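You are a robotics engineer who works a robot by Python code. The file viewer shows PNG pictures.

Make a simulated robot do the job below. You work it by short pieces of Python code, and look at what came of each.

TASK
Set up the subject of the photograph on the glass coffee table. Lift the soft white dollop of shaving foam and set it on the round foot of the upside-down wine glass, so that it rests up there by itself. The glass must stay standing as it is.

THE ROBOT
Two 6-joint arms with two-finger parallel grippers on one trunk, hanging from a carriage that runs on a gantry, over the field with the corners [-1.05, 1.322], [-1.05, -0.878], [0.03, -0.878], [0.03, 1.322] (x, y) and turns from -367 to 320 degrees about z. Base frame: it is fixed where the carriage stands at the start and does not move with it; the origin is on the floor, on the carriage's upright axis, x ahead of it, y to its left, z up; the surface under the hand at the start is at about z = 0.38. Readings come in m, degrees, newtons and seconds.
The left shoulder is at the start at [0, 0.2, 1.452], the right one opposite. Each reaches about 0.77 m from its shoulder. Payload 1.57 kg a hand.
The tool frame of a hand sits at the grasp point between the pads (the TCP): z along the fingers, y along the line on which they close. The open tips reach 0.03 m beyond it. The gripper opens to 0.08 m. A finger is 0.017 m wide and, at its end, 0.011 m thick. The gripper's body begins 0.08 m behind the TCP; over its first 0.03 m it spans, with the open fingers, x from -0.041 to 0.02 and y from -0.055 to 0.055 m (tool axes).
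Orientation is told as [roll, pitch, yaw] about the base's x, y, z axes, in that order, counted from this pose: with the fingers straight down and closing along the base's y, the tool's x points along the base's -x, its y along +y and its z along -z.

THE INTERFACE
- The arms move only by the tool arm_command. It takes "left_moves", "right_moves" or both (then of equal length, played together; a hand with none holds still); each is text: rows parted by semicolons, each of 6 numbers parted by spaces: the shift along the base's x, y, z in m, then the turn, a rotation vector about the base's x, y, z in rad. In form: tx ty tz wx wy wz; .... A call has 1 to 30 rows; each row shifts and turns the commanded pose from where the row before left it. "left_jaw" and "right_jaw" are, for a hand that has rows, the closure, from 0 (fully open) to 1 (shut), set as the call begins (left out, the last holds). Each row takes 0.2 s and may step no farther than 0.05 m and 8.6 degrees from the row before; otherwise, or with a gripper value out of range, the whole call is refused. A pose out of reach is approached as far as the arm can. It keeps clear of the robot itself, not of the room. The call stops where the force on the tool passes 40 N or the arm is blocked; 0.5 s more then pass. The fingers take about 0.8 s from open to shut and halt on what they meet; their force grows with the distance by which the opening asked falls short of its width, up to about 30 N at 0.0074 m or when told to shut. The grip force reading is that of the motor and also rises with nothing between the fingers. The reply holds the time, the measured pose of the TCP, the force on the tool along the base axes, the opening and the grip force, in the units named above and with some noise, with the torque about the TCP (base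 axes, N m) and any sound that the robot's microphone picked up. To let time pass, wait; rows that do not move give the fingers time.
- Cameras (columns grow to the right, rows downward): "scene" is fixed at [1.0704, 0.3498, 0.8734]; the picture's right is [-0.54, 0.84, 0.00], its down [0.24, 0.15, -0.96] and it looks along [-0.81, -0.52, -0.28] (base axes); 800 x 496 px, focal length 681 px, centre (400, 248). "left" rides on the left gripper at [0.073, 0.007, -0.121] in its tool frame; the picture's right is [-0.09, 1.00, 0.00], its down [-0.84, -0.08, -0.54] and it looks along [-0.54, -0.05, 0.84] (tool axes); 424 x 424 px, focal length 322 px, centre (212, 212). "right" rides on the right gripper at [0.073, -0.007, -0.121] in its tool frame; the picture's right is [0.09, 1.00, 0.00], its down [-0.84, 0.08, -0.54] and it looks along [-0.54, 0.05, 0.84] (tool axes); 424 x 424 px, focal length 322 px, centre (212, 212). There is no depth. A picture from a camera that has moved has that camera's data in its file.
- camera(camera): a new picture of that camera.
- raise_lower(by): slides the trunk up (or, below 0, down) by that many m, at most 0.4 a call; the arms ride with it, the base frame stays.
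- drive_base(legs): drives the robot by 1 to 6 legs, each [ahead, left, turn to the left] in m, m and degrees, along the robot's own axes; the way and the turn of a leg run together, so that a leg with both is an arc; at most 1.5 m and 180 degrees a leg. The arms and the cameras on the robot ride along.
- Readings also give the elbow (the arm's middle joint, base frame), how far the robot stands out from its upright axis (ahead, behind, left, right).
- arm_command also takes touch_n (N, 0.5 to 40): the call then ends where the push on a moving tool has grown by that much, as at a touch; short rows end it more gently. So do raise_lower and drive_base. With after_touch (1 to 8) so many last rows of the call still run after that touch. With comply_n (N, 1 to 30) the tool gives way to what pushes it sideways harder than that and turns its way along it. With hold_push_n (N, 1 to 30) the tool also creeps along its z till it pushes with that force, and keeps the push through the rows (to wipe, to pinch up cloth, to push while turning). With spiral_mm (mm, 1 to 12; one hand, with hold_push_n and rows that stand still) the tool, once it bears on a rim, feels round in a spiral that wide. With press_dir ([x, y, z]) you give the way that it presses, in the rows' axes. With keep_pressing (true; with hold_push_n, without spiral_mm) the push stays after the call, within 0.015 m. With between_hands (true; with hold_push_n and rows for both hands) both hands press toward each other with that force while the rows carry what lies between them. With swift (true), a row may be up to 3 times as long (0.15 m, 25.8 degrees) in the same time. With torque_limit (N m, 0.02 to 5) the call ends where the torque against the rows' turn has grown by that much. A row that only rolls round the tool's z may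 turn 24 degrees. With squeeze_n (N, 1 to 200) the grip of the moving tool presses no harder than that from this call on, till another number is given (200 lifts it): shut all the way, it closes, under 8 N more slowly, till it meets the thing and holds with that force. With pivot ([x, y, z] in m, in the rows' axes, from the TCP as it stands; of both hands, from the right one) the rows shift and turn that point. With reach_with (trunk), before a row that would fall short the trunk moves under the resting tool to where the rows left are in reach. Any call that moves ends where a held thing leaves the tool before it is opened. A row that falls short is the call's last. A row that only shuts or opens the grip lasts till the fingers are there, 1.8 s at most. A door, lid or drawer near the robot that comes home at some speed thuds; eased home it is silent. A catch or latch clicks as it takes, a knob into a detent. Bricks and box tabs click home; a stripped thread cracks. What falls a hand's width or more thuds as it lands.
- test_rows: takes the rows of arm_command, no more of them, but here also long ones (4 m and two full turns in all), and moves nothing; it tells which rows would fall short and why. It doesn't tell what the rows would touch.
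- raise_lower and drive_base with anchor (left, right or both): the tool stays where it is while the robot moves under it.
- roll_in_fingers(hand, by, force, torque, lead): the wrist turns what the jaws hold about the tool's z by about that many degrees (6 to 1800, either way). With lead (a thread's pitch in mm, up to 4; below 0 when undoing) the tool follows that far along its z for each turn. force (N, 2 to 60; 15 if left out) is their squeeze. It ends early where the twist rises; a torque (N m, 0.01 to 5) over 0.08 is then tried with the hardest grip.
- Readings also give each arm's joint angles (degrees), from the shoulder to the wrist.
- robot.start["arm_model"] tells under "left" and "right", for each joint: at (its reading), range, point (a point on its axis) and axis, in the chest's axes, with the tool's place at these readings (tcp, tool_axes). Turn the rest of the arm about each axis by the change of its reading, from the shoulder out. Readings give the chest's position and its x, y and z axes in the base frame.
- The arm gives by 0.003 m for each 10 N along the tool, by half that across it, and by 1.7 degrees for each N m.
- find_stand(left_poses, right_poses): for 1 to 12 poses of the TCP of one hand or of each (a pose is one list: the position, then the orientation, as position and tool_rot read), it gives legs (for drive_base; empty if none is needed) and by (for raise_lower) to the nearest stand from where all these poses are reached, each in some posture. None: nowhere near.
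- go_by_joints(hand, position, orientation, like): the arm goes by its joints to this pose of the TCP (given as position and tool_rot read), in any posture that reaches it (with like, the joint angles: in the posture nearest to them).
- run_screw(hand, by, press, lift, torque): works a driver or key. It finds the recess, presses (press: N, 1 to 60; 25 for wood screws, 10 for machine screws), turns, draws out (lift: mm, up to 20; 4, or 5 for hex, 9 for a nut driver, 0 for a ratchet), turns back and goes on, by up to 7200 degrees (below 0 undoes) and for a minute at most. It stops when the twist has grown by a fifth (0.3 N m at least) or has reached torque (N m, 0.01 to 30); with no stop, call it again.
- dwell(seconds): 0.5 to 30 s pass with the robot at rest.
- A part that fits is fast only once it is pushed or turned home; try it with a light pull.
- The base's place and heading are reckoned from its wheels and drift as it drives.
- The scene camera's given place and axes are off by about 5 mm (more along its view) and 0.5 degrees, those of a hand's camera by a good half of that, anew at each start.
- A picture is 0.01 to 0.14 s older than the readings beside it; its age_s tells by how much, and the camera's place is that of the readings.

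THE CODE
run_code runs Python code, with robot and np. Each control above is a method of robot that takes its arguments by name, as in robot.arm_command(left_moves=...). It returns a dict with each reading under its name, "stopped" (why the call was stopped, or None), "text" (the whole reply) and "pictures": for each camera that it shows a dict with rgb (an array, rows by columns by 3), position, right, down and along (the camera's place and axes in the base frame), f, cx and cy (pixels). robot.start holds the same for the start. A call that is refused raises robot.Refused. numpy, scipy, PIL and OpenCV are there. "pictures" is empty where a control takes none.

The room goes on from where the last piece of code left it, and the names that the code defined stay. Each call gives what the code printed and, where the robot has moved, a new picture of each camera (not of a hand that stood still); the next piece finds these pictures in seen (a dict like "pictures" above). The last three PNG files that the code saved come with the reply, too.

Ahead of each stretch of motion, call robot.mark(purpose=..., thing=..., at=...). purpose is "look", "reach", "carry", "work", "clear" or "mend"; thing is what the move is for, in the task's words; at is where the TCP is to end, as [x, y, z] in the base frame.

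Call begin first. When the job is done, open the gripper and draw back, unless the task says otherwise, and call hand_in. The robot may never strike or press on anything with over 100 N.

Request:
begin()

```text
The code runs in /workdir/runs/start0.
t: 0.0
left_position: [0.2294, 0.201, 0.768]
left_tool_rot: [0.0, -28.6, -0.1]
left_ft_force: [-0.3, 0.4, 0.0]
left_wrist_torque: [0.02, -0.03, 0.01]
left_gripper_width: 0.08
left_grasp_force: 0.1
left_joint angles: [0.0, -12.1, 0.0, 59.9, -0.1, -19.2, 0.1]
left_elbow: [-0.0282, 0.1974, 1.1487]
right_position: [0.2427, -0.2327, 0.767]
right_tool_rot: [0.0, -0.1, 0.0]
right_ft_force: [-0.6, -0.1, 0.4]
right_wrist_torque: [-0.02, 0.01, 0.02]
right_gripper_width: 0.08
right_grasp_force: 0.1
right_joint angles: [7.6, 7.3, 0.0, 47.7, 0.0, -55.0, -7.6]
right_elbow: [0.0709, -0.2067, 1.1543]
trunk travel left (down, up): [-0.611, 0.025]
robot x, y, heading: [0.0027, -0.0013, -0.1]
stands out: [0.286, 0.094, 0.263, 0.287]
chest position: [-0.0008, 0.0017, 1.452]
chest axes: [[1.0, 0.0, 0.0], [0.0, 1.0, 0.0], [0.0, 0.0, 1.0]]
at 0 s; pictures: scene, right, left
```

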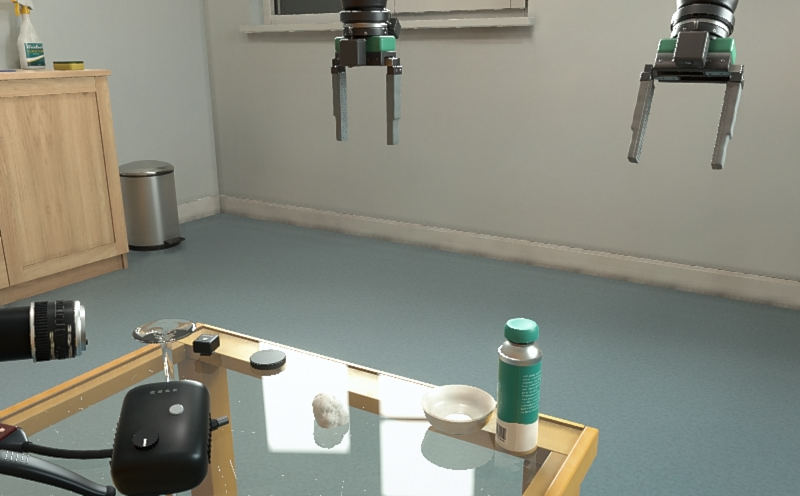

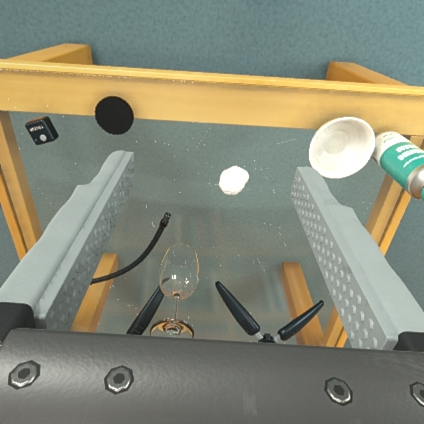

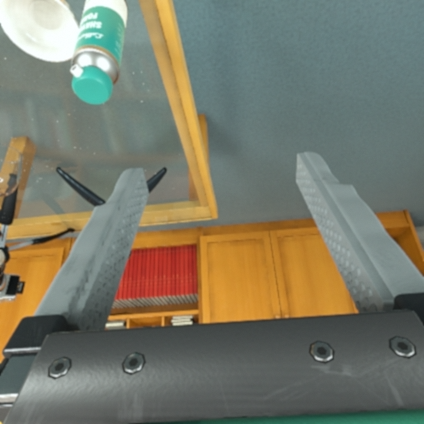

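```python
from PIL import Image
import cv2
print(robot.start.keys())
P=robot.start['pictures']
for k,v in P.items():
    print(k,{a:(b if a!='rgb' else b.shape) for a,b in v.items()})
def crop(p,box,s,name):
    im=Image.fromarray(np.asarray(p['rgb']).astype(np.uint8)).crop(box)
    im=im.resize((im.width*s,im.height*s),Image.BICUBIC); im.save(name)
crop(P['scene'],(100,290,400,496),4,'a.png')
crop(P['right'],(120,140,300,350),5,'b.png')
print(robot.start['arm_model'])
```

```text
dict_keys(['stopped', 'text', 't', 'left_position', 'left_tool_rot', 'left_ft_force', 'left_wrist_torque', 'left_gripper_width', 'left_grasp_force', 'left_joint angles', 'left_elbow', 'right_position', 'right_tool_rot', 'right_ft_force', 'right_wrist_torque', 'right_gripper_width', 'right_grasp_force', 'right_joint angles', 'right_elbow', 'trunk travel left (down, up)', 'robot x, y, heading', 'stands out', 'chest position', 'chest axes', 'pictures', 'arm_model'])
scene {'position': array([1.0704, 0.3498, 0.8734]), 'right': array([-0.5396,  0.8419,  0.    ]), 'down': array([ 0.2365,  0.1516, -0.9597]), 'along': array([-0.808 , -0.5178, -0.2809]), 'f': 681.4, 'cx': 400.0, 'cy': 248.0, 'age_s': 0.099, 'rgb': (496, 800, 3)}
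right {'position': array([ 0.1704, -0.2374,  0.8896]), 'right': array([-0.0914,  0.9958, -0.0013]), 'down': array([0.8365, 0.0775, 0.5425]), 'along': array([ 0.5404,  0.0486, -0.84  ]), 'f': 322.1, 'cx': 212.0, 'cy': 212.0, 'age_s': 0.097, 'rgb': (424, 424, 3)}
left {'position': array([0.1076, 0.206 , 0.8379]), 'right': array([0.0815, 0.9957, 0.0448]), 'down': array([ 0.4741, -0.0782,  0.877 ]), 'along': array([ 0.8767, -0.0503, -0.4785]), 'f': 322.1, 'cx': 212.0, 'cy': 212.0, 'age_s': 0.09, 'rgb': (424, 424, 3)}
{'left': {'at': [0.0, -12.05, 0.0, 59.86, -0.08, -19.16, 0.08], 'range': [[-107.0, 107.0], [-66.0, 124.0], [0.0, 0.0], [2.0, 147.0], [-164.0, 164.0], [-55.0, 115.0], [-172.0, 172.0]], 'point': [[0.0, 0.1996, 0.0952], [0.0, 0.1996, 0.0], [-0.019, 0.1996, -0.0888], [-0.0306, 0.1996, -0.3032], [0.0027, 0.1996, -0.3785], [0.1212, 0.1996, -0.4858], [0.1547, 0.1996, -0.5473]], 'axis': [[0.0, 0.0, 1.0], [0.0, -1.0, 0.0], [0.0, 0.0, 0.0], [0.0, -1.0, 0.0], [-0.7409, 0.0, 0.6716], [-0.0009, -1.0, -0.001], [-0.4794, -0.0005, 0.8776]], 'slides': [False, False, False, False, False, False, False], 'tcp': [0.2291, 0.1997, -0.6833], 'tool_axes': [[-0.8776, -0.0001, -0.4794], [-0.0003, 1.0, 0.0003], [0.4794, 0.0005, -0.8776]]}, 'right': {'at': [7.63, 7.31, 0.0, 47.75, 0.03, -55.0, -7.64], 'range': [[-107.0, 107.0], [-66.0, 124.0], [0.0, 0.0], [2.0, 147.0], [-164.0, 164.0], [-55.0, 115.0], [-172.0, 172.0]], 'point': [[0.0, -0.1996, 0.0952], [0.0, -0.1996, 0.0], [0.0115, -0.2011, -0.0901], [0.0711, -0.2091, -0.2962], [0.1132, -0.2147, -0.3666], [0.2431, -0.2322, -0.4582], [0.2432, -0.2321, -0.5282]], 'axis': [[0.0, 0.0, -1.0], [-0.1328, -0.9911, 0.0], [0.0, 0.0, 0.0], [-0.1328, -0.9911, 0.0], [0.8124, -0.1089, -0.5728], [-0.1331, -0.9911, -0.0004], [0.001, 0.0003, -1.0]], 'slides':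 [False, False, False, False, False, False, False], 'tcp': [0.2433, -0.2321, -0.6832], 'tool_axes': [[-1.0, 0.0002, -0.001], [0.0002, 1.0, 0.0003], [0.001, 0.0003, -1.0]]}}
at 0 s; pictures: a.png, b.png
```

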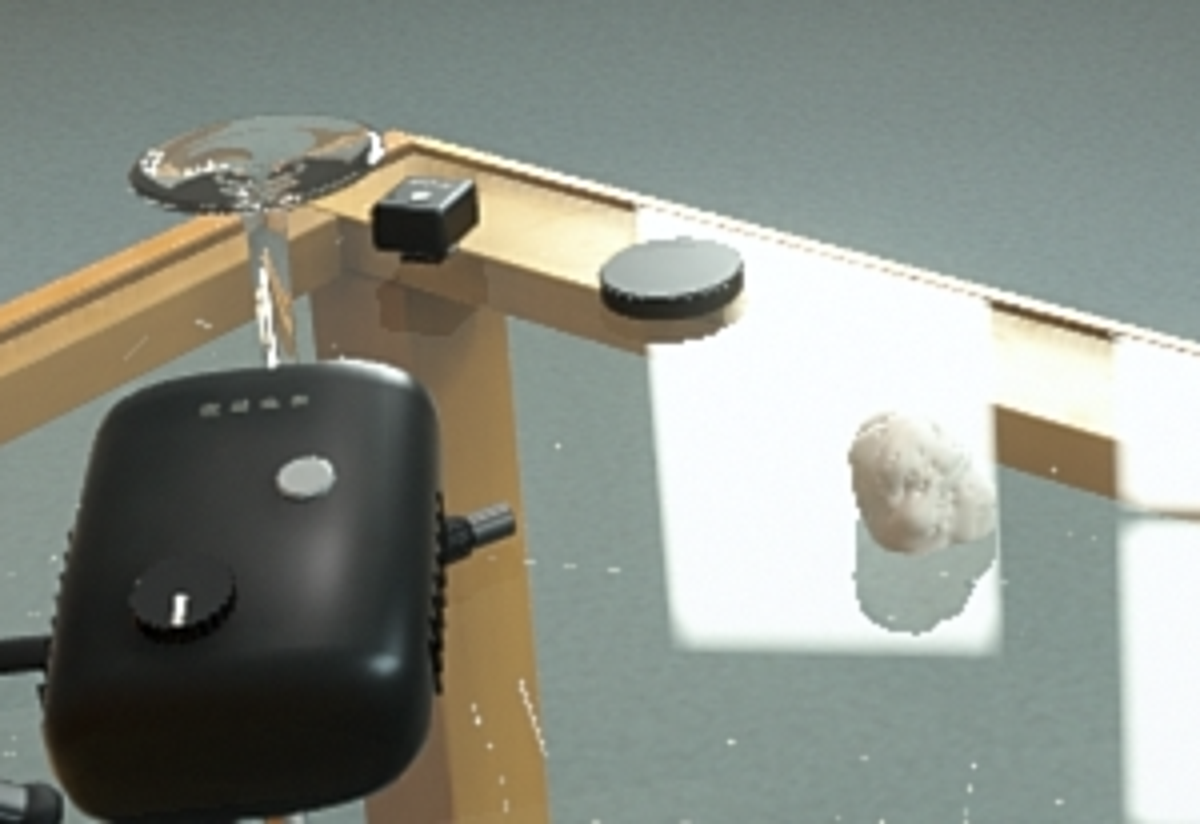

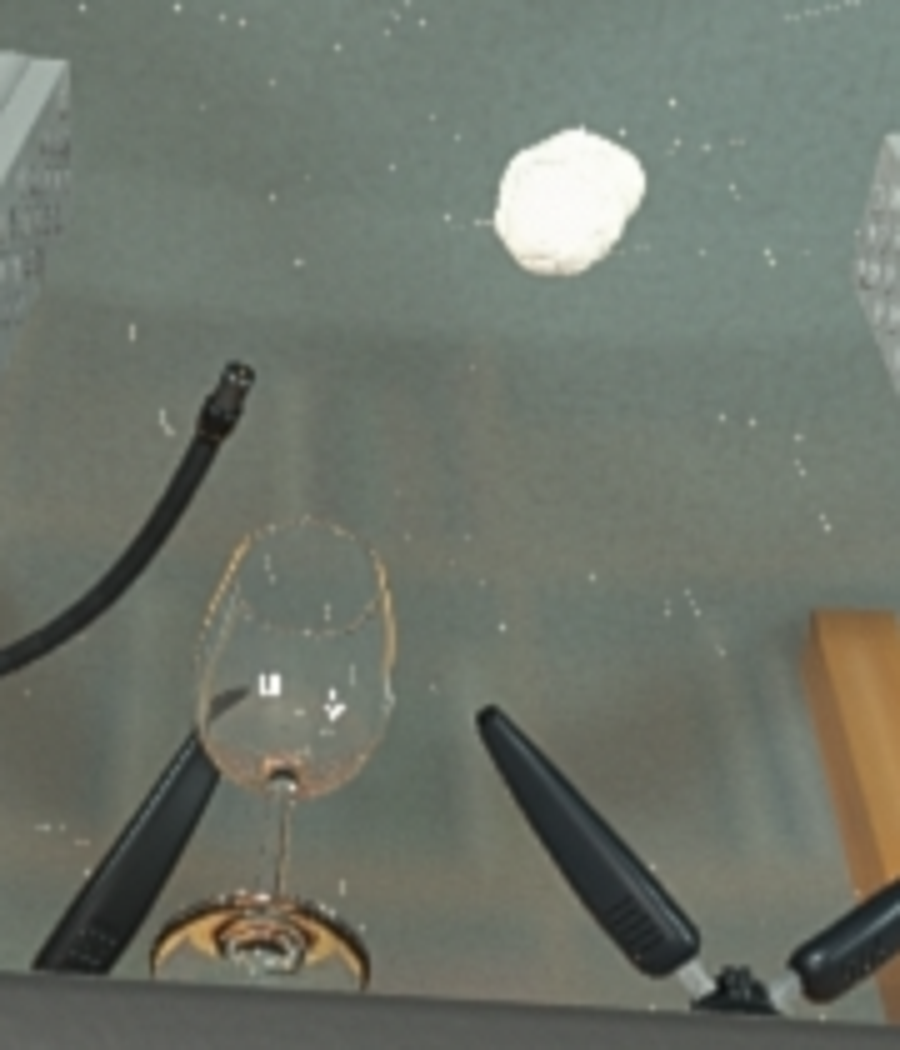

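```python
def ray(p,u,v):
    d=np.array(p['along'])+np.array(p['right'])*(u-p['cx'])/p['f']+np.array(p['down'])*(v-p['cy'])/p['f']
    return np.array(p['position']),d/np.linalg.norm(d)
def tri(*rs):
    A=np.zeros((3,3));b=np.zeros(3)
    for o,d in rs:
        M=np.eye(3)-np.outer(d,d);A+=M;b+=M@o
    x=np.linalg.solve(A,b)
    return x.round(4),[round(float(np.linalg.norm(np.cross(x-o,d))),4) for o,d in rs]
def onz(p,u,v,z):
    o,d=ray(p,u,v);return (o+d*(z-o[2])/d[2]).round(4)
def proj(p,x):
    r=np.array(x)-p['position'];z=r@p['along']
    return np.array([p['cx']+p['f']*(r@p['right'])/z,p['cy']+p['f']*(r@p['down'])/z])
S,R,L=P['scene'],P['right'],P['left']
print('foam',tri(ray(S,330.5,411),ray(R,234,180.4)))
print('foot',tri(ray(S,164.3,330.5),ray(R,172,334)))
print('cap',tri(ray(S,268,357.5),ray(R,114,115)))
print('trigger',tri(ray(S,206.5,338),ray(R,40,131)))
print('bowl',tri(ray(S,459,402),ray(R,342,147)))
print('can top',tri(ray(S,521.5,323),ray(L,92,88)))
print('goose tip',tri(ray(S,228,420),ray(R,167.5,214)))
print('rim',onz(R,182,255,.38))
crop(P['scene'],(0,280,260,496),4,'a.png')
crop(P['left'],(0,100,200,330),4,'b.png')
crop(P['right'],(0,0,424,424),2,'c.png')
```

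```text
foam (array([ 0.4204, -0.1783,  0.3972]), [0.0012, 0.0012])
foot (array([ 0.6126, -0.2607,  0.5667]), [0.0001, 0.0001])
cap (array([ 0.3297, -0.378 ,  0.389 ]), [0.0023, 0.0023])
trigger (array([ 0.3591, -0.4879,  0.4078]), [0.0023, 0.0023])
bowl (array([ 0.3372, -0.0238,  0.4189]), [0.002, 0.002])
can top (array([0.3407, 0.0638, 0.5495]), [0.0062, 0.0062])
goose tip (array([ 0.5042, -0.2903,  0.3895]), [0.0, 0.0])
rim [ 0.609  -0.2598  0.38  ]
at 0 s; pictures: a.png, b.png, c.png
```

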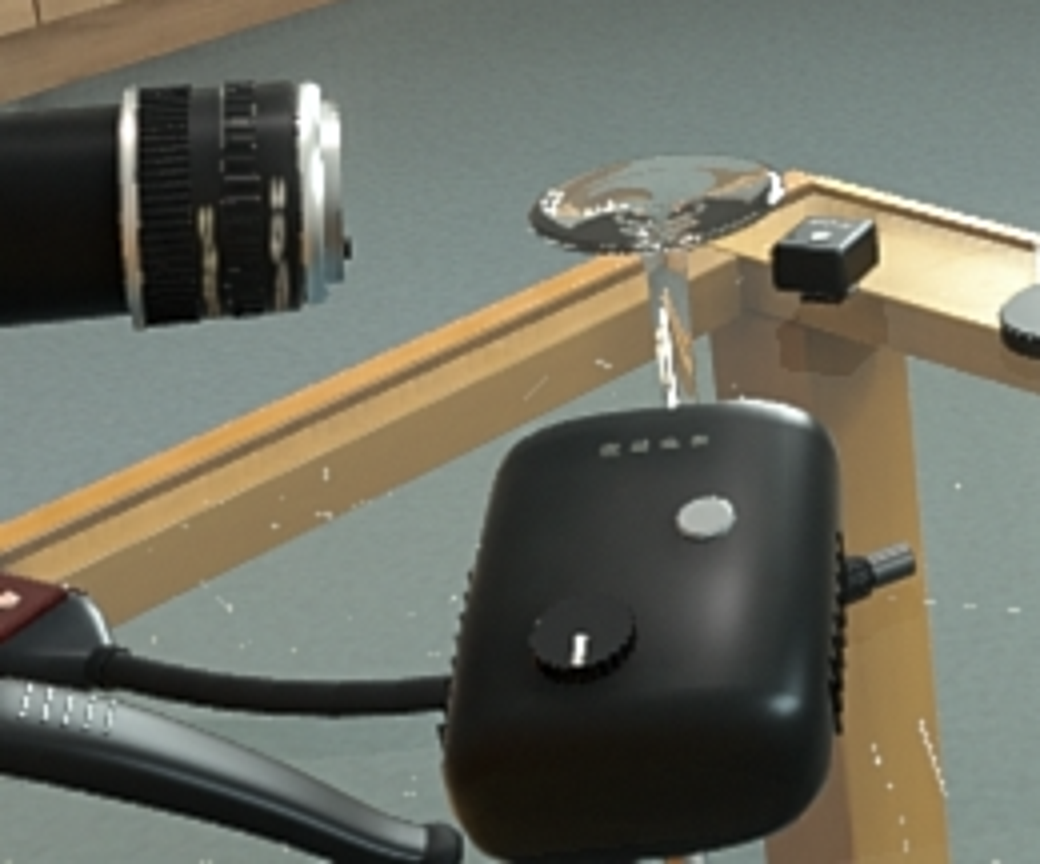

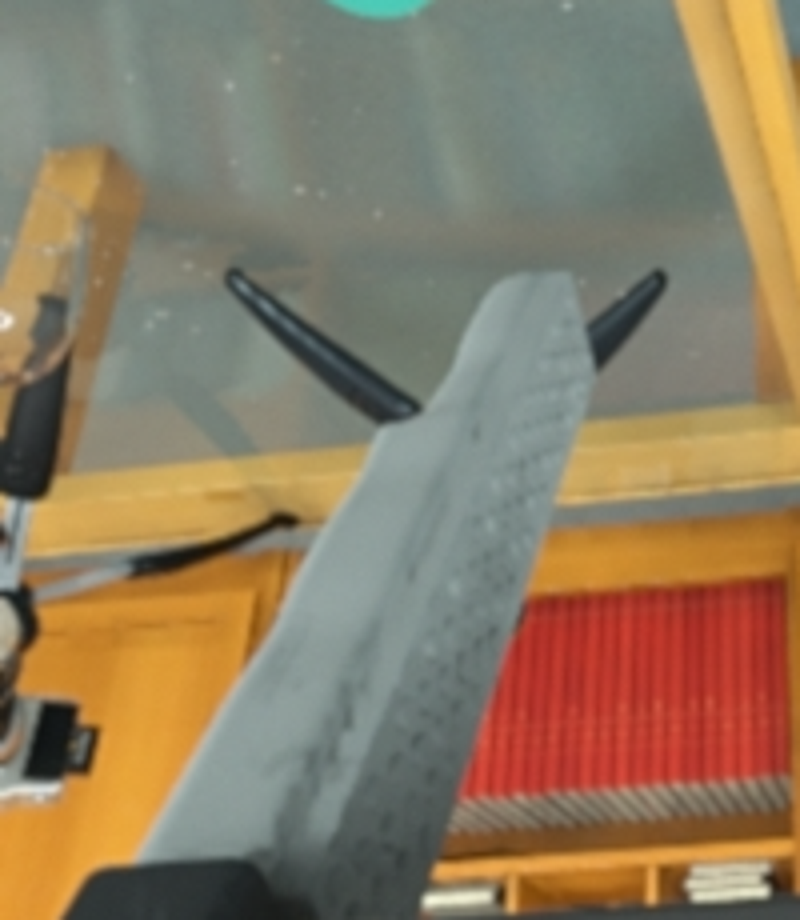

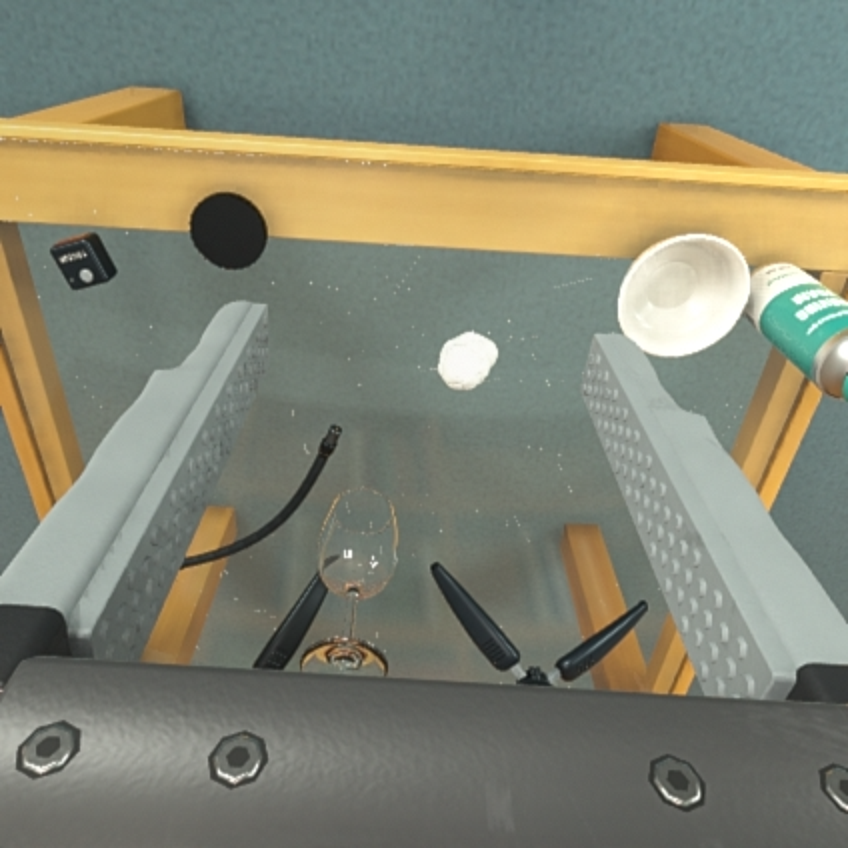

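```python
from scipy.spatial.transform import Rotation as Ro
from scipy.optimize import least_squares
AM=robot.start['arm_model']['right']
def fk(q,chest,pts=False):
    T=np.eye(4);out=[]
    for i in range(7):
        a=np.array(AM['axis'][i]);p=np.array(AM['point'][i])
        out.append(T[:3,:3]@p+T[:3,3]+chest)
        if not a.any(): continue
        Rm=Ro.from_rotvec(a/np.linalg.norm(a)*np.radians(q[i]-AM['at'][i])).as_matrix()
        M=np.eye(4);M[:3,:3]=Rm;M[:3,3]=p-Rm@p;T=T@M
    pos=T[:3,:3]@AM['tcp']+T[:3,3]+chest;Rt=T[:3,:3]@np.array(AM['tool_axes']).T
    return (pos,Rt,out) if pts else (pos,Rt)
R0=np.diag([-1.,1,-1])
def Rof(rpy): return Ro.from_euler('xyz',rpy,degrees=True).as_matrix()@R0
def ik(pos,rpy,chest,q0=None):
    idx=[0,1,3,4,5,6];rg=np.array(AM['range'])[idx]
    def full(x):
        q=np.zeros(7);q[idx]=x;return q
    def f(x):
        p,Rt=fk(full(x),chest);return np.r_[p-pos,0.3*Ro.from_matrix(Rt@Rof(rpy).T).as_rotvec()]
    s=least_squares(f,np.array([0,20,50,0,-40,0.]),bounds=(rg[:,0],rg[:,1]))
    return full(s.x).round(1),round(float(np.linalg.norm(s.fun)),4)
for pit in (-20,-25,-30,-35,-40,-45,-50):
    print(pit,robot.find_stand(right_poses=[[.41,-.178,.414,0,pit,0],[.60,-.26,.60,0,pit,0],[.60,-.26,.64,0,pit,0]])['text'][:200])
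    for cz in (1.15,1.1,1.05,1.0):
        c=np.array([0,0,cz])
        print('   ',cz,ik([.41,-.178,.414],[0,pit,0],c),ik([.60,-.26,.60],[0,pit,-6],c),ik([.60,-.26,.64],[0,pit,-6],c)[1],ik([.45,-.2,.64],[0,pit,-6],c)[1])
for z in (.55,.57,.59,.61): print(z,onz(S,86,330,z),onz(S,0,334,z))
print('lamp legs',onz(R,217,282,.383),onz(R,322,302,.383),onz(L,58,169,.383),onz(L,165,169,.383),'cam leg',onz(R,168,278,.383),onz(L,73,230,.383))
```

```text
-20 legs: None
by: None
    1.15 (array([ -3.6,  25.5,   0. ,  14.4,  -3.3, -18. ,   6.5]), 0.0787) (array([  5.7,  49.4,   0. ,  14.4,  -0.1, -38.5,   0.4]), 0.0771) 0.0571 0.0463
    1.1 (array([ -3.6,  28.4,   0. ,  14.4,  -3.1, -21.6,   6.3]), 0.0374) (array([  5.7,  53.8,   0. ,  14.4,  -0.1, -44.1,   0.3]), 0.0524) 0.0354 0.0855
    1.05 (array([ -3.7,  27.4,   0. ,  24.6,  -2.4, -32.1,   5.5]), 0.0) (array([  5.7,  58.5,   0. ,  14.4,  -0.1, -50.2,   0.3]), 0.0315) 0.0176 0.1229
    1.0 (array([ -3.7,  15.9,   0. ,  59.1,  -1.5, -55. ,   4.4]), 0.0006) (array([  5.7,  64.7,   0. ,  11.7,  -0.1, -55. ,   0.3]), 0.0147) 0.0062 0.1573
-25 legs: [[0.0266, -0.4499, 0.0], [0.0, 0.0, 60.0]]
by: -0.5
    1.15 (array([ -3.7,  24.1,   0. ,  14.4,  -6. , -12.7,   9.3]), 0.0763) (array([  5.7,  48.1,   0. ,  14.4,  -0.2, -33.5,   0.4]), 0.0684) 0.0473 0.0341
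    1.1 (array([ -3.8,  26.7,   0. ,  14.4,  -5.6, -15.6,   8.8]), 0.0339) (array([  5.7,  52.5,   0. ,  14.4,  -0.2, -39. ,   0.4]), 0.0424) 0.0243 0.0709
    1.05 (array([ -3.9,  21.7,   0. ,  33.1,  -3.3, -29.8,   6.4]), 0.0) (array([  5.7,  57.4,   0. ,  14.4,  -0.2, -45.1,   0.4]), 0.0202) 0.0054 0.1055
    1.0 (array([ -3.9,  12.3,   0. ,  62.6,  -2.2, -50. ,   4.9]), 0.0) (array([  5.7,  62.5,   0. ,  14.4,  -0.2, -51.7,   0.4]), 0.0021) 0.0067 0.1381
-30 legs: [[0.0266, -0.2999, 0.0], [0.0, 0.0, 30.0]]
by: -0.6
    1.15 (array([ -3.9,  22.6,   0. ,  14.4, -12.8,  -7.4,  16.1]), 0.0757) (array([  5.7,  46.8,   0. ,  14.4,  -0.3, -28.3,   0.5]), 0.0611) 0.0389 0.0184
    1.1 (array([ -4. ,  24.9,   0. ,  14.4, -11.4,  -9.5,  14.7]), 0.0324) (array([  5.7,  51.1,   0. ,  14.4,  -0.3, -33.5,   0.5]), 0.0337) 0.0144 0.0534
    1.05 (array([ -4.2,  18.2,   0. ,  36.2,  -5. , -24.6,   8.1]), 0.0) (array([  5.7,  56. ,   0. ,  14.4,  -0.2, -39.7,   0.4]), 0.01) 0.0 0.0866
    1.0 (array([ -4.2,   9.3,   0. ,  64.5,  -3. , -43.9,   5.7]), 0.0) (array([  5.7,  53.6,   0. ,  31.3,  -0.2, -55. ,   0.4]), 0.0044) 0.0213 0.1182
-35 legs: [[0.0, -0.3, 0.0], [0.0, 0.0, 30.0]]
by: -0.6
    1.15 (array([ -4.1,  21.2,   0. ,  14.4, -47.1,  -2.7,  50.5]), 0.077) (array([  5.7,  45.3,   0. ,  14.4,  -0.4, -22.8,   0.6]), 0.0553) 0.0319 0.001
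    1.1 (array([ -4.2,  23.2,   0. ,  14.4, -36.4,  -3.8,  39.8]), 0.0331) (array([  5.7,  49.6,   0. ,  14.4,  -0.4, -27.7,   0.6]), 0.0264) 0.0059 0.0348
    1.05 (array([ -4.4,  16. ,   0. ,  36.4,  -8.3, -17.7,  11.5]), 0.0) (array([  5.7,  54.4,   0. ,  14.4,  -0.3, -33.7,   0.5]), 0.0012) 0.0 0.067
    1.0 (array([ -4.4,   6.7,   0. ,  65.2,  -4.2, -37. ,   6.9]), 0.0) (array([  5.7,  46.2,   0. ,  44. ,  -0.2, -55. ,   0.4]), 0.0042) 0.0266 0.098
-40 legs: [[0.0, -0.3, 0.0], [0.0, 0.0, 30.0]]
by: -0.6
    1.15 (array([ -4.3,  19.8,   0. ,  14.4,  33.4,   4.2, -30. ]), 0.08) (array([  5.7,  43.8,   0. ,  14.4,  -0.6, -17. ,   0.8]), 0.0514) 0.0268 0.0
    1.1 (array([ -4.5,  21.5,   0. ,  14.4,  40.7,   4. , -37.2]), 0.0359) (array([  5.7,  47.9,   0. ,  14.4,  -0.5, -21.6,   0.7]), 0.021) 0.0 0.0156
    1.05 (array([ -4.7,  15.1,   0. ,  33.7, -18.7,  -9.4,  22. ]), 0.0) (array([  5.7,  44.8,   0. ,  31.9,  -0.4, -36.7,   0.5]), 0.0) 0.0 0.0471
    1.0 (array([ -4.7,   4.7,   0. ,  64.5,  -6.1, -29.5,   8.9]), 0.0) (array([  5.7,  40.4,   0. ,  53.2,  -0.3, -53.6,   0.4]), 0.0) 0.0214 0.0775
-45 legs: [[0.0, -0.225, 0.0], [0.0, 0.0, 15.0]]
by: -0.6
    1.15 (array([ -4.5,  18.4,   0. ,  14.4,  16.9,   9.1, -13.4]), 0.0848) (array([  5.7,  42.2,   0. ,  14.4,  -1.1, -11.2,   1.3]), 0.0493) 0.0236 0.0
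    1.1 (array([ -4.7,  19.9,   0. ,  14.4,  18.6,   9.5, -15. ]), 0.0407) (array([  5.7,  46.1,   0. ,  14.4,  -0.9, -15.1,   1.1]), 0.0175) 0.0 0.0
    1.05 (array([  -4.9,   16.3,    0. ,   26.3, -123.3,   -4.1,  126.8]), 0.0) (array([  5.7,  40.1,   0. ,  38.1,  -0.4, -33.2,   0.6]), 0.0) 0.0 0.0268
    1.0 (array([ -4.9,   3.3,   0. ,  62.6,  -9.6, -21.3,  12.4]), 0.0) (array([  5.7,  36.5,   0. ,  57.4,  -0.3, -48.9,   0.4]), 0.0) 0.0094 0.0569
-50 legs: [[0.0, -0.225, 0.0], [0.0, 0.0, 15.0]]
by: -0.6
    1.15 (array([-4.6, 17.2,  0. , 14.4, 12.3, 14. , -8.7]), 0.0911) (array([ 5.7, 40.6,  0. , 14.4, -2.5, -5.3,  2.7]), 0.0492) 0.0226 0.0
    1.1 (array([-4.9, 18.4,  0. , 14.4, 13.1, 15. , -9.4]), 0.0472) (array([ 5.7, 44.2,  0. , 14.4, -1.7, -8.5,  1.9]), 0.0162) 0.0 0.0
    1.05 (array([ -5.2,  19.7,   0. ,  14.4,  14.3,  16.1, -10.4]), 0.0039) (array([  5.6,  36.8,   0. ,  40.9,  -0.6, -27.7,   0.7]), 0.0) 0.0 0.0065
    1.0 (array([ -5.2,   2.6,   0. ,  59.3, -18.5, -12.6,  21.4]), 0.0) (array([  5.6,  33.3,   0. ,  59.9,  -0.4, -43.1,   0.5]), 0.0) 0.0 0.0361
0.55 [ 0.6373 -0.3743  0.55  ] [ 0.6992 -0.4489  0.55  ]
0.57 [ 0.6641 -0.3295  0.57  ] [ 0.7222 -0.3995  0.57  ]
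0.59 [ 0.6908 -0.2847  0.59  ] [ 0.7452 -0.3501  0.59  ]
0.61 [ 0.7176 -0.24    0.61  ] [ 0.7681 -0.3007  0.61  ]
lamp legs [ 0.6761 -0.1806  0.383 ] [0.7168 0.0644 0.383 ] [ 0.6786 -0.1744  0.383 ] [0.7131 0.0661 0.383 ] cam leg [ 0.674  -0.2871  0.383 ] [ 0.9874 -0.2849  0.383 ]
at 0 s; pictures: scene
```

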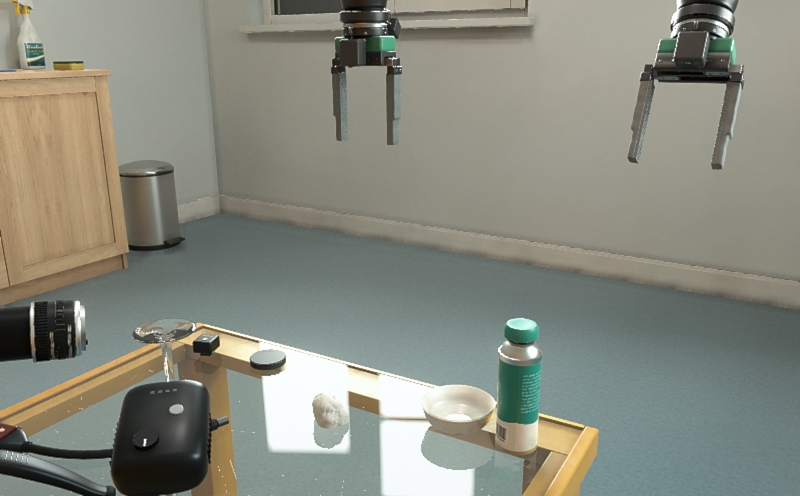

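```python
print('corner',onz(S,598,430,.383),onz(S,199,323,.383),onz(L,217,218,.383),onz(L,170,0,.383),onz(R,0,60,.383),onz(R,423,88,.383),onz(S,560,496,.383))
c=np.array([0,0.0017,1.052])
for pit in (-35,-38,-42,-46,-50):
    print(pit)
    for p in ([.36,-.18,.49],[.38,-.18,.47],[.408,-.178,.414],[.42,-.18,.48],[.46,-.2,.55],[.5,-.22,.61],[.54,-.24,.635],[.6,-.26,.63],[.6,-.26,.6]):
        yaw=np.degrees(np.arctan2(p[1]+.198,p[0]))
        print('   ',p,ik(p,[0,pit,yaw],c))
crop(P['scene'],(300,385,365,450),12,'a.png')
crop(P['right'],(210,156,260,206),14,'b.png')
```

```text
corner [0.2474 0.1374 0.383 ] [ 0.2802 -0.6011  0.383 ] [0.9818 0.1702 0.383 ] [0.345  0.1509 0.383 ] [ 0.2656 -0.535   0.383 ] [0.2469 0.0865 0.383 ] [0.41   0.1436 0.383 ]
-35
    [0.36, -0.18, 0.49] (array([ -2.8,  -5.3,   0. ,  85.5,   0. , -45.2,  -0. ]), 0.0)
    [0.38, -0.18, 0.47] (array([ -2.7,   0.1,   0. ,  74.5,   0. , -39.6,  -0. ]), 0.0)
    [0.408, -0.178, 0.414] (array([ -2.8,  15.9,   0. ,  35.9,   0. , -16.8,  -0.1]), 0.0)
    [0.42, -0.18, 0.48] (array([ -2.4,   7.4,   0. ,  68. ,   0. , -40.4,  -0. ]), 0.0)
    [0.46, -0.2, 0.55] (array([  0.3,  11.9,   0. ,  78.6,   0. , -55. ,  -0. ]), 0.0035)
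    [0.5, -0.22, 0.61] (array([  2.5,  19.5,   0. ,  74.7,   0. , -55. ,  -0. ]), 0.0336)
    [0.54, -0.24, 0.635] (array([  4.5,  30.5,   0. ,  62.8,   0. , -55. ,  -0. ]), 0.0337)
    [0.6, -0.26, 0.63] (array([  5.9,  46.5,   0. ,  38.5,   0. , -50. ,  -0. ]), 0.0)
    [0.6, -0.26, 0.6] (array([  5.9,  54.2,   0. ,  14.4,   0. , -33.5,  -0. ]), 0.0022)
-38
    [0.36, -0.18, 0.49] (array([ -2.8,  -6.6,   0. ,  85. ,   0. , -40.4,  -0. ]), 0.0)
    [0.38, -0.18, 0.47] (array([ -2.7,  -1.2,   0. ,  74.1,   0. , -34.9,  -0. ]), 0.0)
    [0.408, -0.178, 0.414] (array([ -2.8,  15.3,   0. ,  34.5,   0.1, -11.8,  -0.1]), 0.0)
    [0.42, -0.18, 0.48] (array([ -2.4,   6. ,   0. ,  67.9,   0. , -36. ,  -0. ]), 0.0)
    [0.46, -0.2, 0.55] (array([  0.3,  10.2,   0. ,  80.1,   0. , -52.2,  -0. ]), 0.0)
    [0.5, -0.22, 0.61] (array([  2.5,  17.4,   0. ,  78.7,   0. , -55. ,  -0. ]), 0.0231)
    [0.54, -0.24, 0.635] (array([  4.5,  27.2,   0. ,  68.6,   0. , -55. ,  -0. ]), 0.0249)
    [0.6, -0.26, 0.63] (array([  5.9,  43.3,   0. ,  43.4,   0. , -48.6,  -0. ]), 0.0)
    [0.6, -0.26, 0.6] (array([  5.9,  48.4,   0. ,  25.2,   0. , -35.5,  -0. ]), 0.0)
-42
    [0.36, -0.18, 0.49] (array([ -2.8,  -8.1,   0. ,  83.9,   0. , -33.8,  -0.1]), 0.0)
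    [0.38, -0.18, 0.47] (array([ -2.7,  -2.6,   0. ,  72.9,   0. , -28.3,  -0.1]), 0.0)
    [0.408, -0.178, 0.414] (array([-2.8, 15.3,  0. , 30.6,  0.2, -3.9, -0.2]), 0.0)
    [0.42, -0.18, 0.48] (array([ -2.4,   4.5,   0. ,  67.2,   0. , -29.7,  -0. ]), 0.0)
    [0.46, -0.2, 0.55] (array([  0.3,   8. ,   0. ,  80.5,   0. , -46.5,  -0. ]), 0.0)
    [0.5, -0.22, 0.61] (array([  2.5,  15.1,   0. ,  83. ,   0. , -55. ,  -0. ]), 0.0085)
    [0.54, -0.24, 0.635] (array([  4.5,  24.1,   0. ,  74.4,   0. , -55. ,  -0. ]), 0.0118)
    [0.6, -0.26, 0.63] (array([  5.9,  39.7,   0. ,  48. ,   0. , -45.6,  -0. ]), 0.0)
    [0.6, -0.26, 0.6] (array([  5.9,  43.2,   0. ,  33.5,   0. , -34.6,  -0. ]), 0.0)
-46
    [0.36, -0.18, 0.49] (array([ -2.8,  -9.3,   0. ,  82.1,   0. , -26.8,  -0.1]), 0.0)
    [0.38, -0.18, 0.47] (array([ -2.7,  -3.6,   0. ,  71. ,   0.1, -21.4,  -0.1]), 0.0)
    [0.408, -0.178, 0.414] (array([-2.8, 17.7,  0. , 21.4, -0.1,  6.8,  0.1]), 0.0)
    [0.42, -0.18, 0.48] (array([ -2.4,   3.3,   0. ,  65.7,   0. , -23.1,  -0.1]), 0.0)
    [0.46, -0.2, 0.55] (array([  0.3,   6.1,   0. ,  80.3,   0. , -40.4,  -0. ]), 0.0)
    [0.5, -0.22, 0.61] (array([  2.5,  13.1,   0. ,  85.4,   0. , -52.5,  -0. ]), 0.0)
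    [0.54, -0.24, 0.635] (array([  4.5,  21.6,   0. ,  78.6,   0. , -54.2,  -0. ]), 0.0)
    [0.6, -0.26, 0.63] (array([  5.9,  36.7,   0. ,  51. ,   0. , -41.7,  -0. ]), 0.0)
    [0.6, -0.26, 0.6] (array([  5.9,  39.7,   0. ,  37.6,   0. , -31.3,  -0. ]), 0.0)
-50
    [0.36, -0.18, 0.49] (array([ -2.8, -10.2,   0. ,  79.8,   0.1, -19.6,  -0.1]), 0.0)
    [0.38, -0.18, 0.47] (array([ -2.7,  -4.2,   0. ,  68.3,   0.1, -14.1,  -0.1]), 0.0)
    [0.408, -0.178, 0.414] (array([-2.8, 19.4,  0. , 14.4, -0.1, 16. ,  0. ]), 0.0046)
    [0.42, -0.18, 0.48] (array([ -2.4,   2.6,   0. ,  63.4,   0.1, -16. ,  -0.1]), 0.0)
    [0.46, -0.2, 0.55] (array([  0.3,   4.6,   0. ,  79.4,   0. , -33.9,  -0. ]), 0.0)
    [0.5, -0.22, 0.61] (array([  2.5,  11. ,   0. ,  85.5,   0. , -46.5,  -0. ]), 0.0)
    [0.54, -0.24, 0.635] (array([  4.5,  19.3,   0. ,  79.3,   0. , -48.7,  -0. ]), 0.0)
    [0.6, -0.26, 0.63] (array([  5.9,  34.2,   0. ,  52.8,   0. , -37. ,  -0. ]), 0.0)
    [0.6, -0.26, 0.6] (array([  5.9,  37.2,   0. ,  39.7,   0. , -26.8,  -0. ]), 0.0)
at 0 s; pictures: a.png, b.png
```

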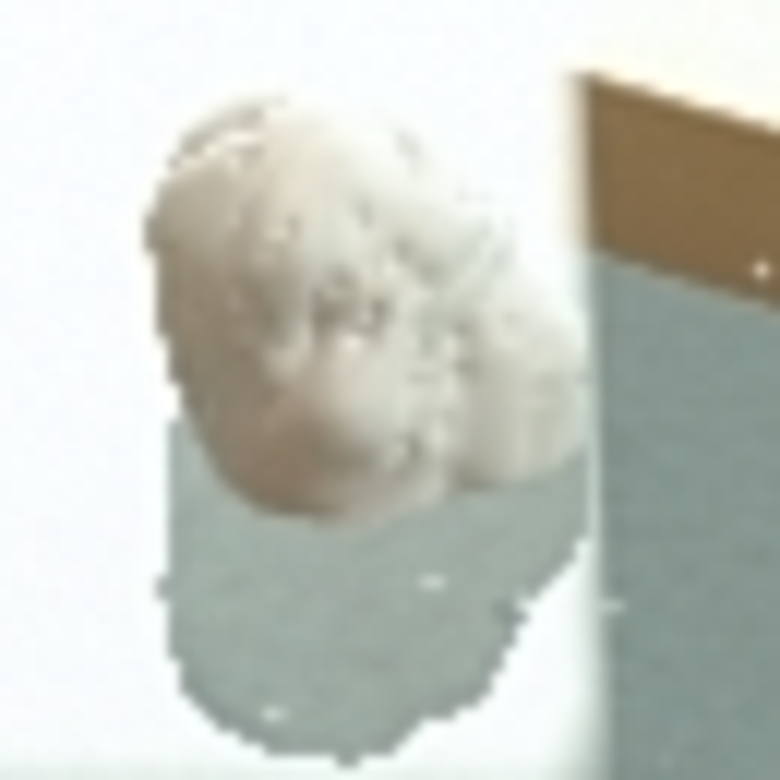

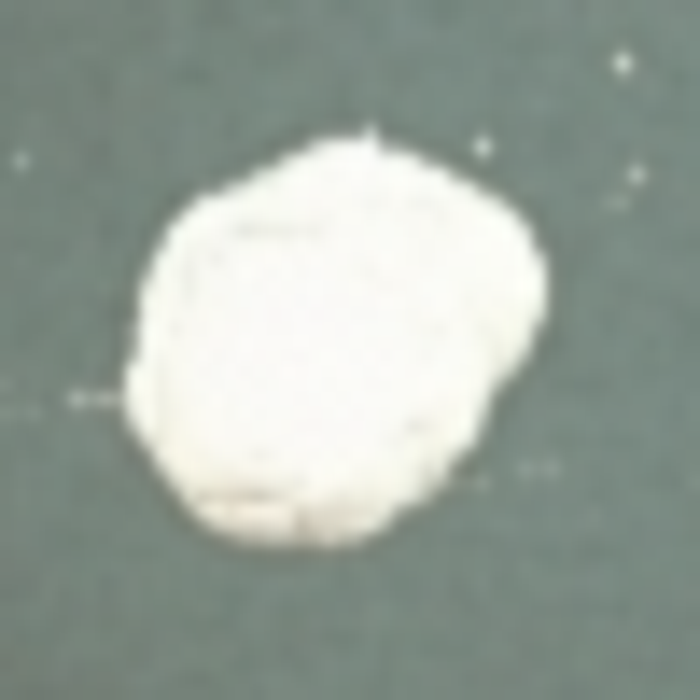

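```python
def rows(ps,rpys):
    out=[]
    for i in range(1,len(ps)):
        d=np.array(ps[i])-ps[i-1];w=Ro.from_matrix(Rof(rpys[i])@Rof(rpys[i-1]).T).as_rotvec()
        out.append(' '.join('%.5f'%x for x in np.r_[d,w]))
    return '; '.join(out)
def line(p0,r0,p1,r1,n):
    s=np.linspace(0,1,n+1);s=0.5*s+0.5*(3*s**2-2*s**3)
    p0,r0,p1,r1=map(lambda a:np.array(a,float),(p0,r0,p1,r1))
    return rows([p0+(p1-p0)*t for t in s],[r0+(r1-r0)*t for t in s])
st=robot.start
rm=line(st['right_position'],st['right_tool_rot'],[.355,-.178,.885],[0,-38,0],9)
lm=line(st['left_position'],st['left_tool_rot'],[.21,.225,.858],st['left_tool_rot'],9)
t=robot.test_rows(right_moves=rm,left_moves=lm);print(t['text'])
```

```text
right hand would fall short: row 2 (row 2: joint 5 at its end (1 is at the shoulder); short by 0.019 m and 4.0 degrees; another posture of the arm reaches the last pose; with reach_with the robot looks for a place from which the rows are in reach)
at 0 s; pictures: scene
```

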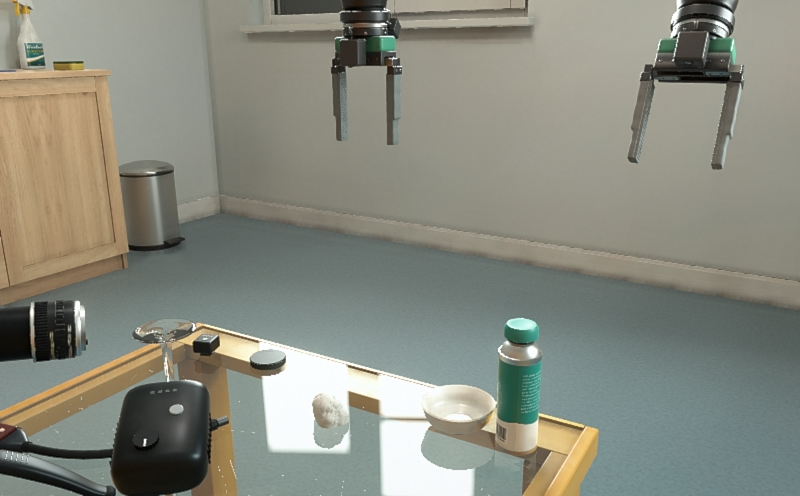

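```python
def rpy_of(Rt): return Ro.from_matrix(Rt@R0).as_euler('xyz',degrees=True)
c0=np.array(st['chest position'])
q0=np.array(st['right_joint angles']);q1,e=ik([.355,-.178,.885],[0,-38,0],c0);print(q1,e)
n=9;s=np.linspace(0,1,n+1);s=0.5*s+0.5*(3*s**2-2*s**3)
F=[fk(q0+(q1-q0)*t,c0) for t in s]
rm=rows([f[0] for f in F],[rpy_of(f[1]) for f in F]);print(rm)
t=robot.test_rows(right_moves=rm,left_moves=lm);print(t['text'])
def show(r): print({k:r[k] for k in ('stopped','t','right_position','right_tool_rot','right_ft_force','right_wrist_torque','right_gripper_width','right_grasp_force','right_joint angles','chest position','left_position') if k in r})
if 'would fall short' not in t['text']:
    robot.mark(purpose='reach',thing='dollop of shaving foam',at=[.355,-.178,.485])
    r=robot.arm_command(right_moves=rm,left_moves=lm);show(r)
    if r['stopped'] is None and r['right_position'][2]>.875 and r['left_position'][2]>.84:
        r=robot.raise_lower(by=-0.4);print(r['text'])
```

```text
[ -5.2  -7.    0.   84.1  -5.1 -39.3   8.1] 0.0
0.01017 0.00163 0.00393 -0.01077 -0.04704 0.00001; 0.01391 0.00291 0.00674 -0.01224 -0.06629 0.00003; 0.01615 0.00445 0.01000 -0.01039 -0.08050 0.00021; 0.01685 0.00605 0.01337 -0.00597 -0.08937 0.00072; 0.01612 0.00743 0.01630 -0.00022 -0.09261 0.00158; 0.01421 0.00827 0.01818 0.00546 -0.09005 0.00263; 0.01151 0.00832 0.01845 0.00969 -0.08170 0.00356; 0.00845 0.00743 0.01669 0.01140 -0.06772 0.00395; 0.00539 0.00556 0.01267 0.00998 -0.04832 0.00344
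every row is in reach
{'stopped': None, 't': 2.4, 'right_position': [0.3563, -0.1793, 0.8848], 'right_tool_rot': [0.0, -38.3, -0.3], 'right_ft_force': [-0.2, 0.3, -0.1], 'right_wrist_torque': [-0.04, 0.01, 0.0], 'right_gripper_width': 0.08, 'right_grasp_force': 0.1, 'right_joint angles': [-5.3, -7.0, 0.0, 84.1, -5.5, -39.1, 8.7], 'chest position': [-0.0008, 0.0017, 1.452], 'left_position': [0.2098, 0.2231, 0.8583]}
t: 7.8
left_position: [0.2117, 0.2231, 0.4595]
left_tool_rot: [0.0, -28.7, -0.1]
left_ft_force: [-0.6, 0.7, -0.2]
left_wrist_torque: [-0.01, -0.01, 0.0]
left_gripper_width: 0.08
left_grasp_force: 0.1
left_joint angles: [12.7, -26.7, 0.0, 97.4, 8.9, -42.9, -17.7]
left_elbow: [-0.1046, 0.1732, 0.7682]
right_position: [0.3583, -0.1802, 0.4857]
right_tool_rot: [0.1, -38.3, -0.3]
right_ft_force: [1.5, 0.6, -0.5]
right_wrist_torque: [-0.01, -0.01, -0.04]
right_gripper_width: 0.08
right_grasp_force: 0.0
right_joint angles: [-5.3, -7.0, 0.0, 84.3, -5.4, -39.3, 8.6]
right_elbow: [-0.0038, -0.202, 0.7456]
trunk travel left (down, up): [-0.211, 0.425]
robot x, y, heading: [0.0027, -0.0013, -0.1]
stands out: [0.382, 0.168, 0.278, 0.268]
chest position: [-0.0014, 0.0007, 1.0513]
chest axes: [[1.0, 0.0, 0.0], [0.0, 1.0, 0.0], [0.0, 0.0, 1.0]]
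at 8 s; pictures: scene, right, left
```

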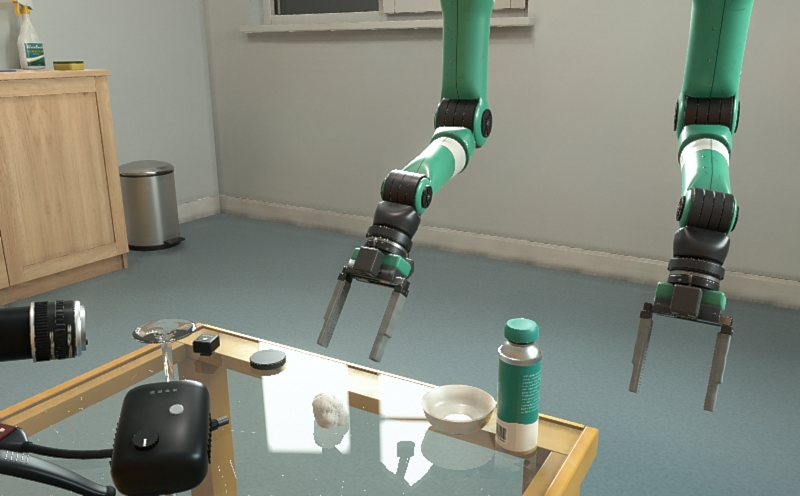

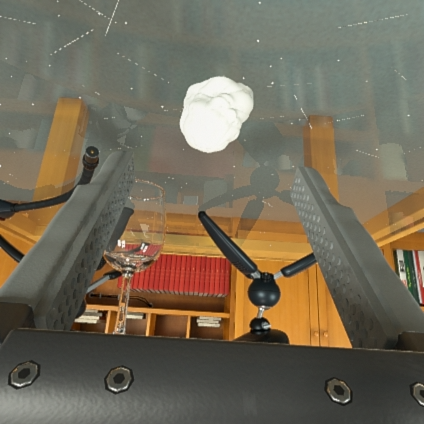

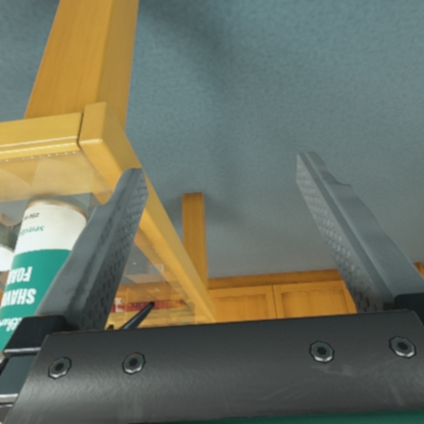

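```python
S1,R1,L1=seen['scene'],seen['right'],seen['left'];r1=r
print({a:b for a,b in R1.items() if a!='rgb'})
crop(R1,(160,60,270,170),8,'a.png')
crop(S1,(300,290,420,450),6,'b.png')
print(tri(ray(S,330.5,411),ray(R,234,180.4),ray(R1,215.5,114)))
print(tri(ray(R,234,180.4),ray(R1,215.5,114)))
print(tri(ray(S,330.5,411),ray(R1,215.5,114)))
Rt=Rof(r['right_tool_rot']);p=np.array(r['right_position'])
for sy in (-1,1):
    for dx in (-.0085,.0085):
        x=p+Rt@[dx,sy*.04,.03];print(sy,dx,x.round(4),proj(S1,x).round(1),proj(R1,x).round(1))
print('stem base',tri(ray(R,176.6,296),ray(R1,128.5,271)))
print('lamp leg',tri(ray(R,217.4,282.5),ray(R1,202,213.5)),'goose',tri(ray(R,167.5,214.5),ray(R1,92.5,151)))
crop(R1,(70,160,200,345),5,'c.png')
```

```text
{'position': array([ 0.2247, -0.1859,  0.5351]), 'right': array([-0.0686,  0.9961, -0.0557]), 'down': array([0.3214, 0.075 , 0.944 ]), 'along': array([ 0.9445,  0.0469, -0.3253]), 'f': 322.1, 'cx': 212.0, 'cy': 212.0, 'age_s': 0.114}
(array([ 0.4197, -0.1783,  0.3958]), [0.002, 0.0013, 0.0017])
(array([ 0.4221, -0.1772,  0.3922]), [0.0005, 0.0005])
(array([ 0.4189, -0.1793,  0.3955]), [0.0016, 0.0016])
-1 -0.0085 [ 0.3834 -0.2203  0.4674] [322.8 347.5] [133.8 182.7]
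-1 0.0085 [ 0.3701 -0.2202  0.4568] [328.9 350.9] [132.5 152.6]
1 -0.0085 [ 0.3837 -0.1403  0.4675] [368.9 360.9] [282.8 194.8]
1 0.0085 [ 0.3704 -0.1402  0.4569] [374.7 364.3] [289.8 166.1]
stem base (array([ 0.6188, -0.2616,  0.482 ]), [0.0005, 0.0005])
lamp leg (array([ 0.6783, -0.1788,  0.3823]), [0.0007, 0.0007]) goose (array([ 0.5088, -0.291 ,  0.3841]), [0.0002, 0.0002])
at 8 s; pictures: a.png, b.png, c.png
```

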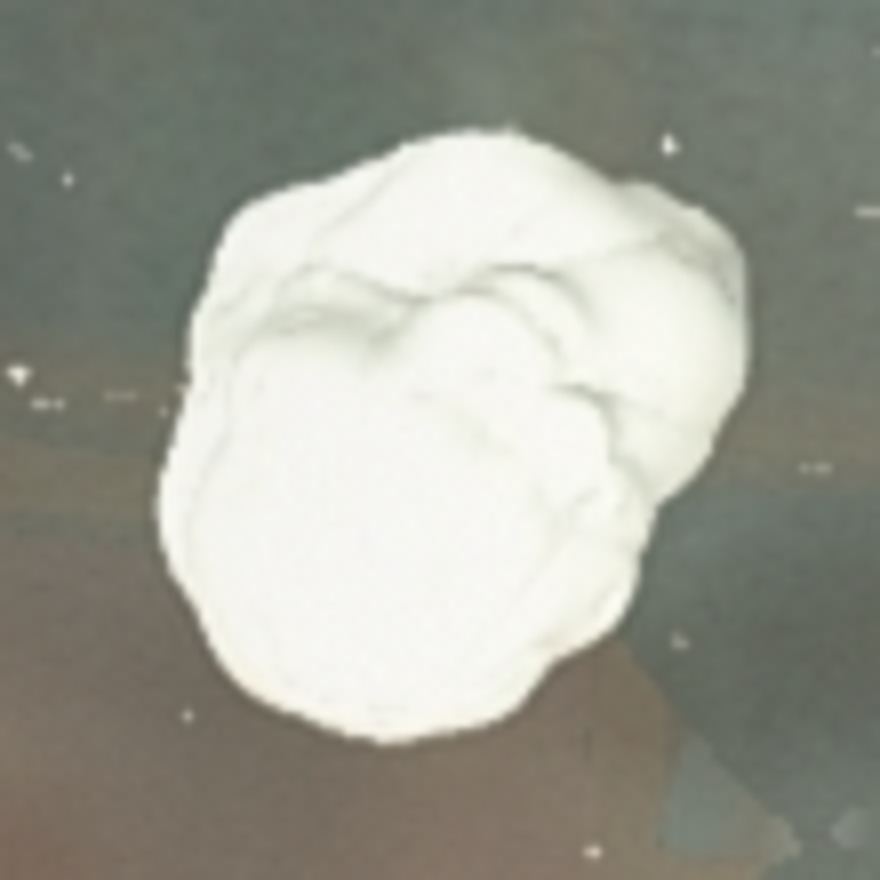

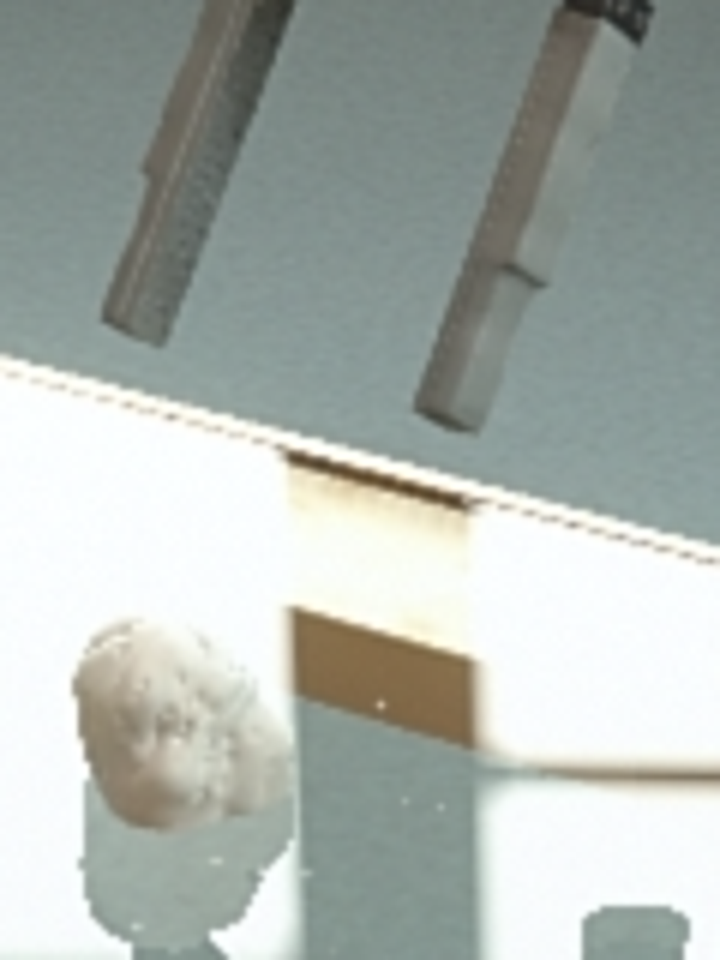

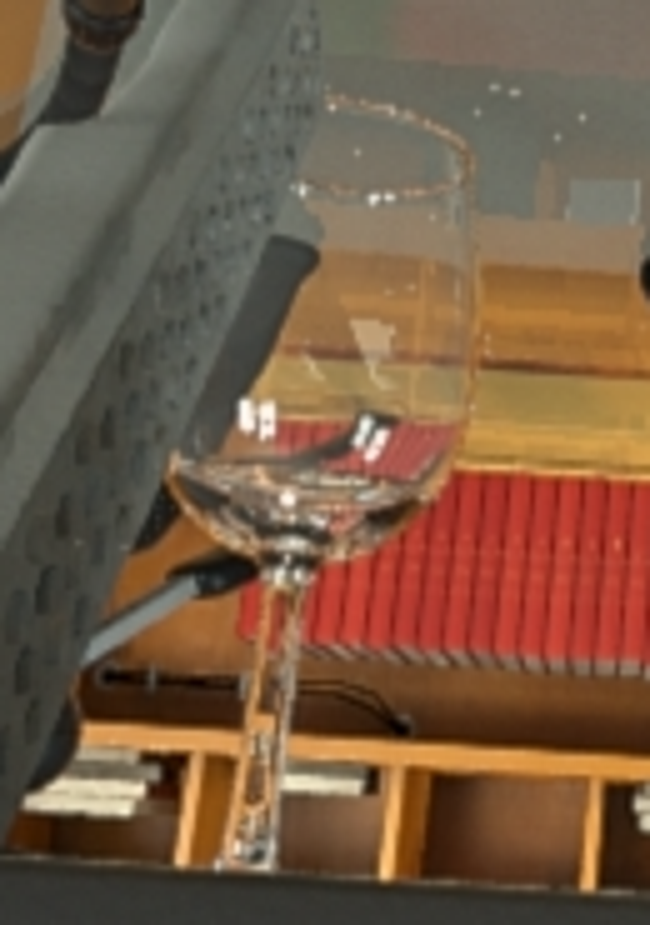

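```python
def avg(cam,n=6):
    ps=[robot.camera(camera=cam)['pictures'][cam] for _ in range(n)]
    p=dict(ps[-1]);p['rgb']=np.mean([q['rgb'] for q in ps],0)
    for k in ('position','right','down','along'): p[k]=np.mean([q[k] for q in ps],0)
    return p
S1=avg('scene',4);R1=avg('right',4)
print({a:b for a,b in R1.items() if a!='rgb'})
crop(S1,(125,310,205,385),12,'a.png')
crop(R,(145,235,210,345),9,'b.png')
crop(R1,(105,140,175,215),12,'c.png')
```

```text
{'position': array([ 0.2247, -0.1859,  0.5351]), 'right': array([-0.0686,  0.9961, -0.0557]), 'down': array([0.3214, 0.075 , 0.944 ]), 'along': array([ 0.9445,  0.0469, -0.3253]), 'f': 322.1, 'cx': 212.0, 'cy': 212.0, 'age_s': 0.114}
at 8 s; pictures: a.png, b.png, c.png
```

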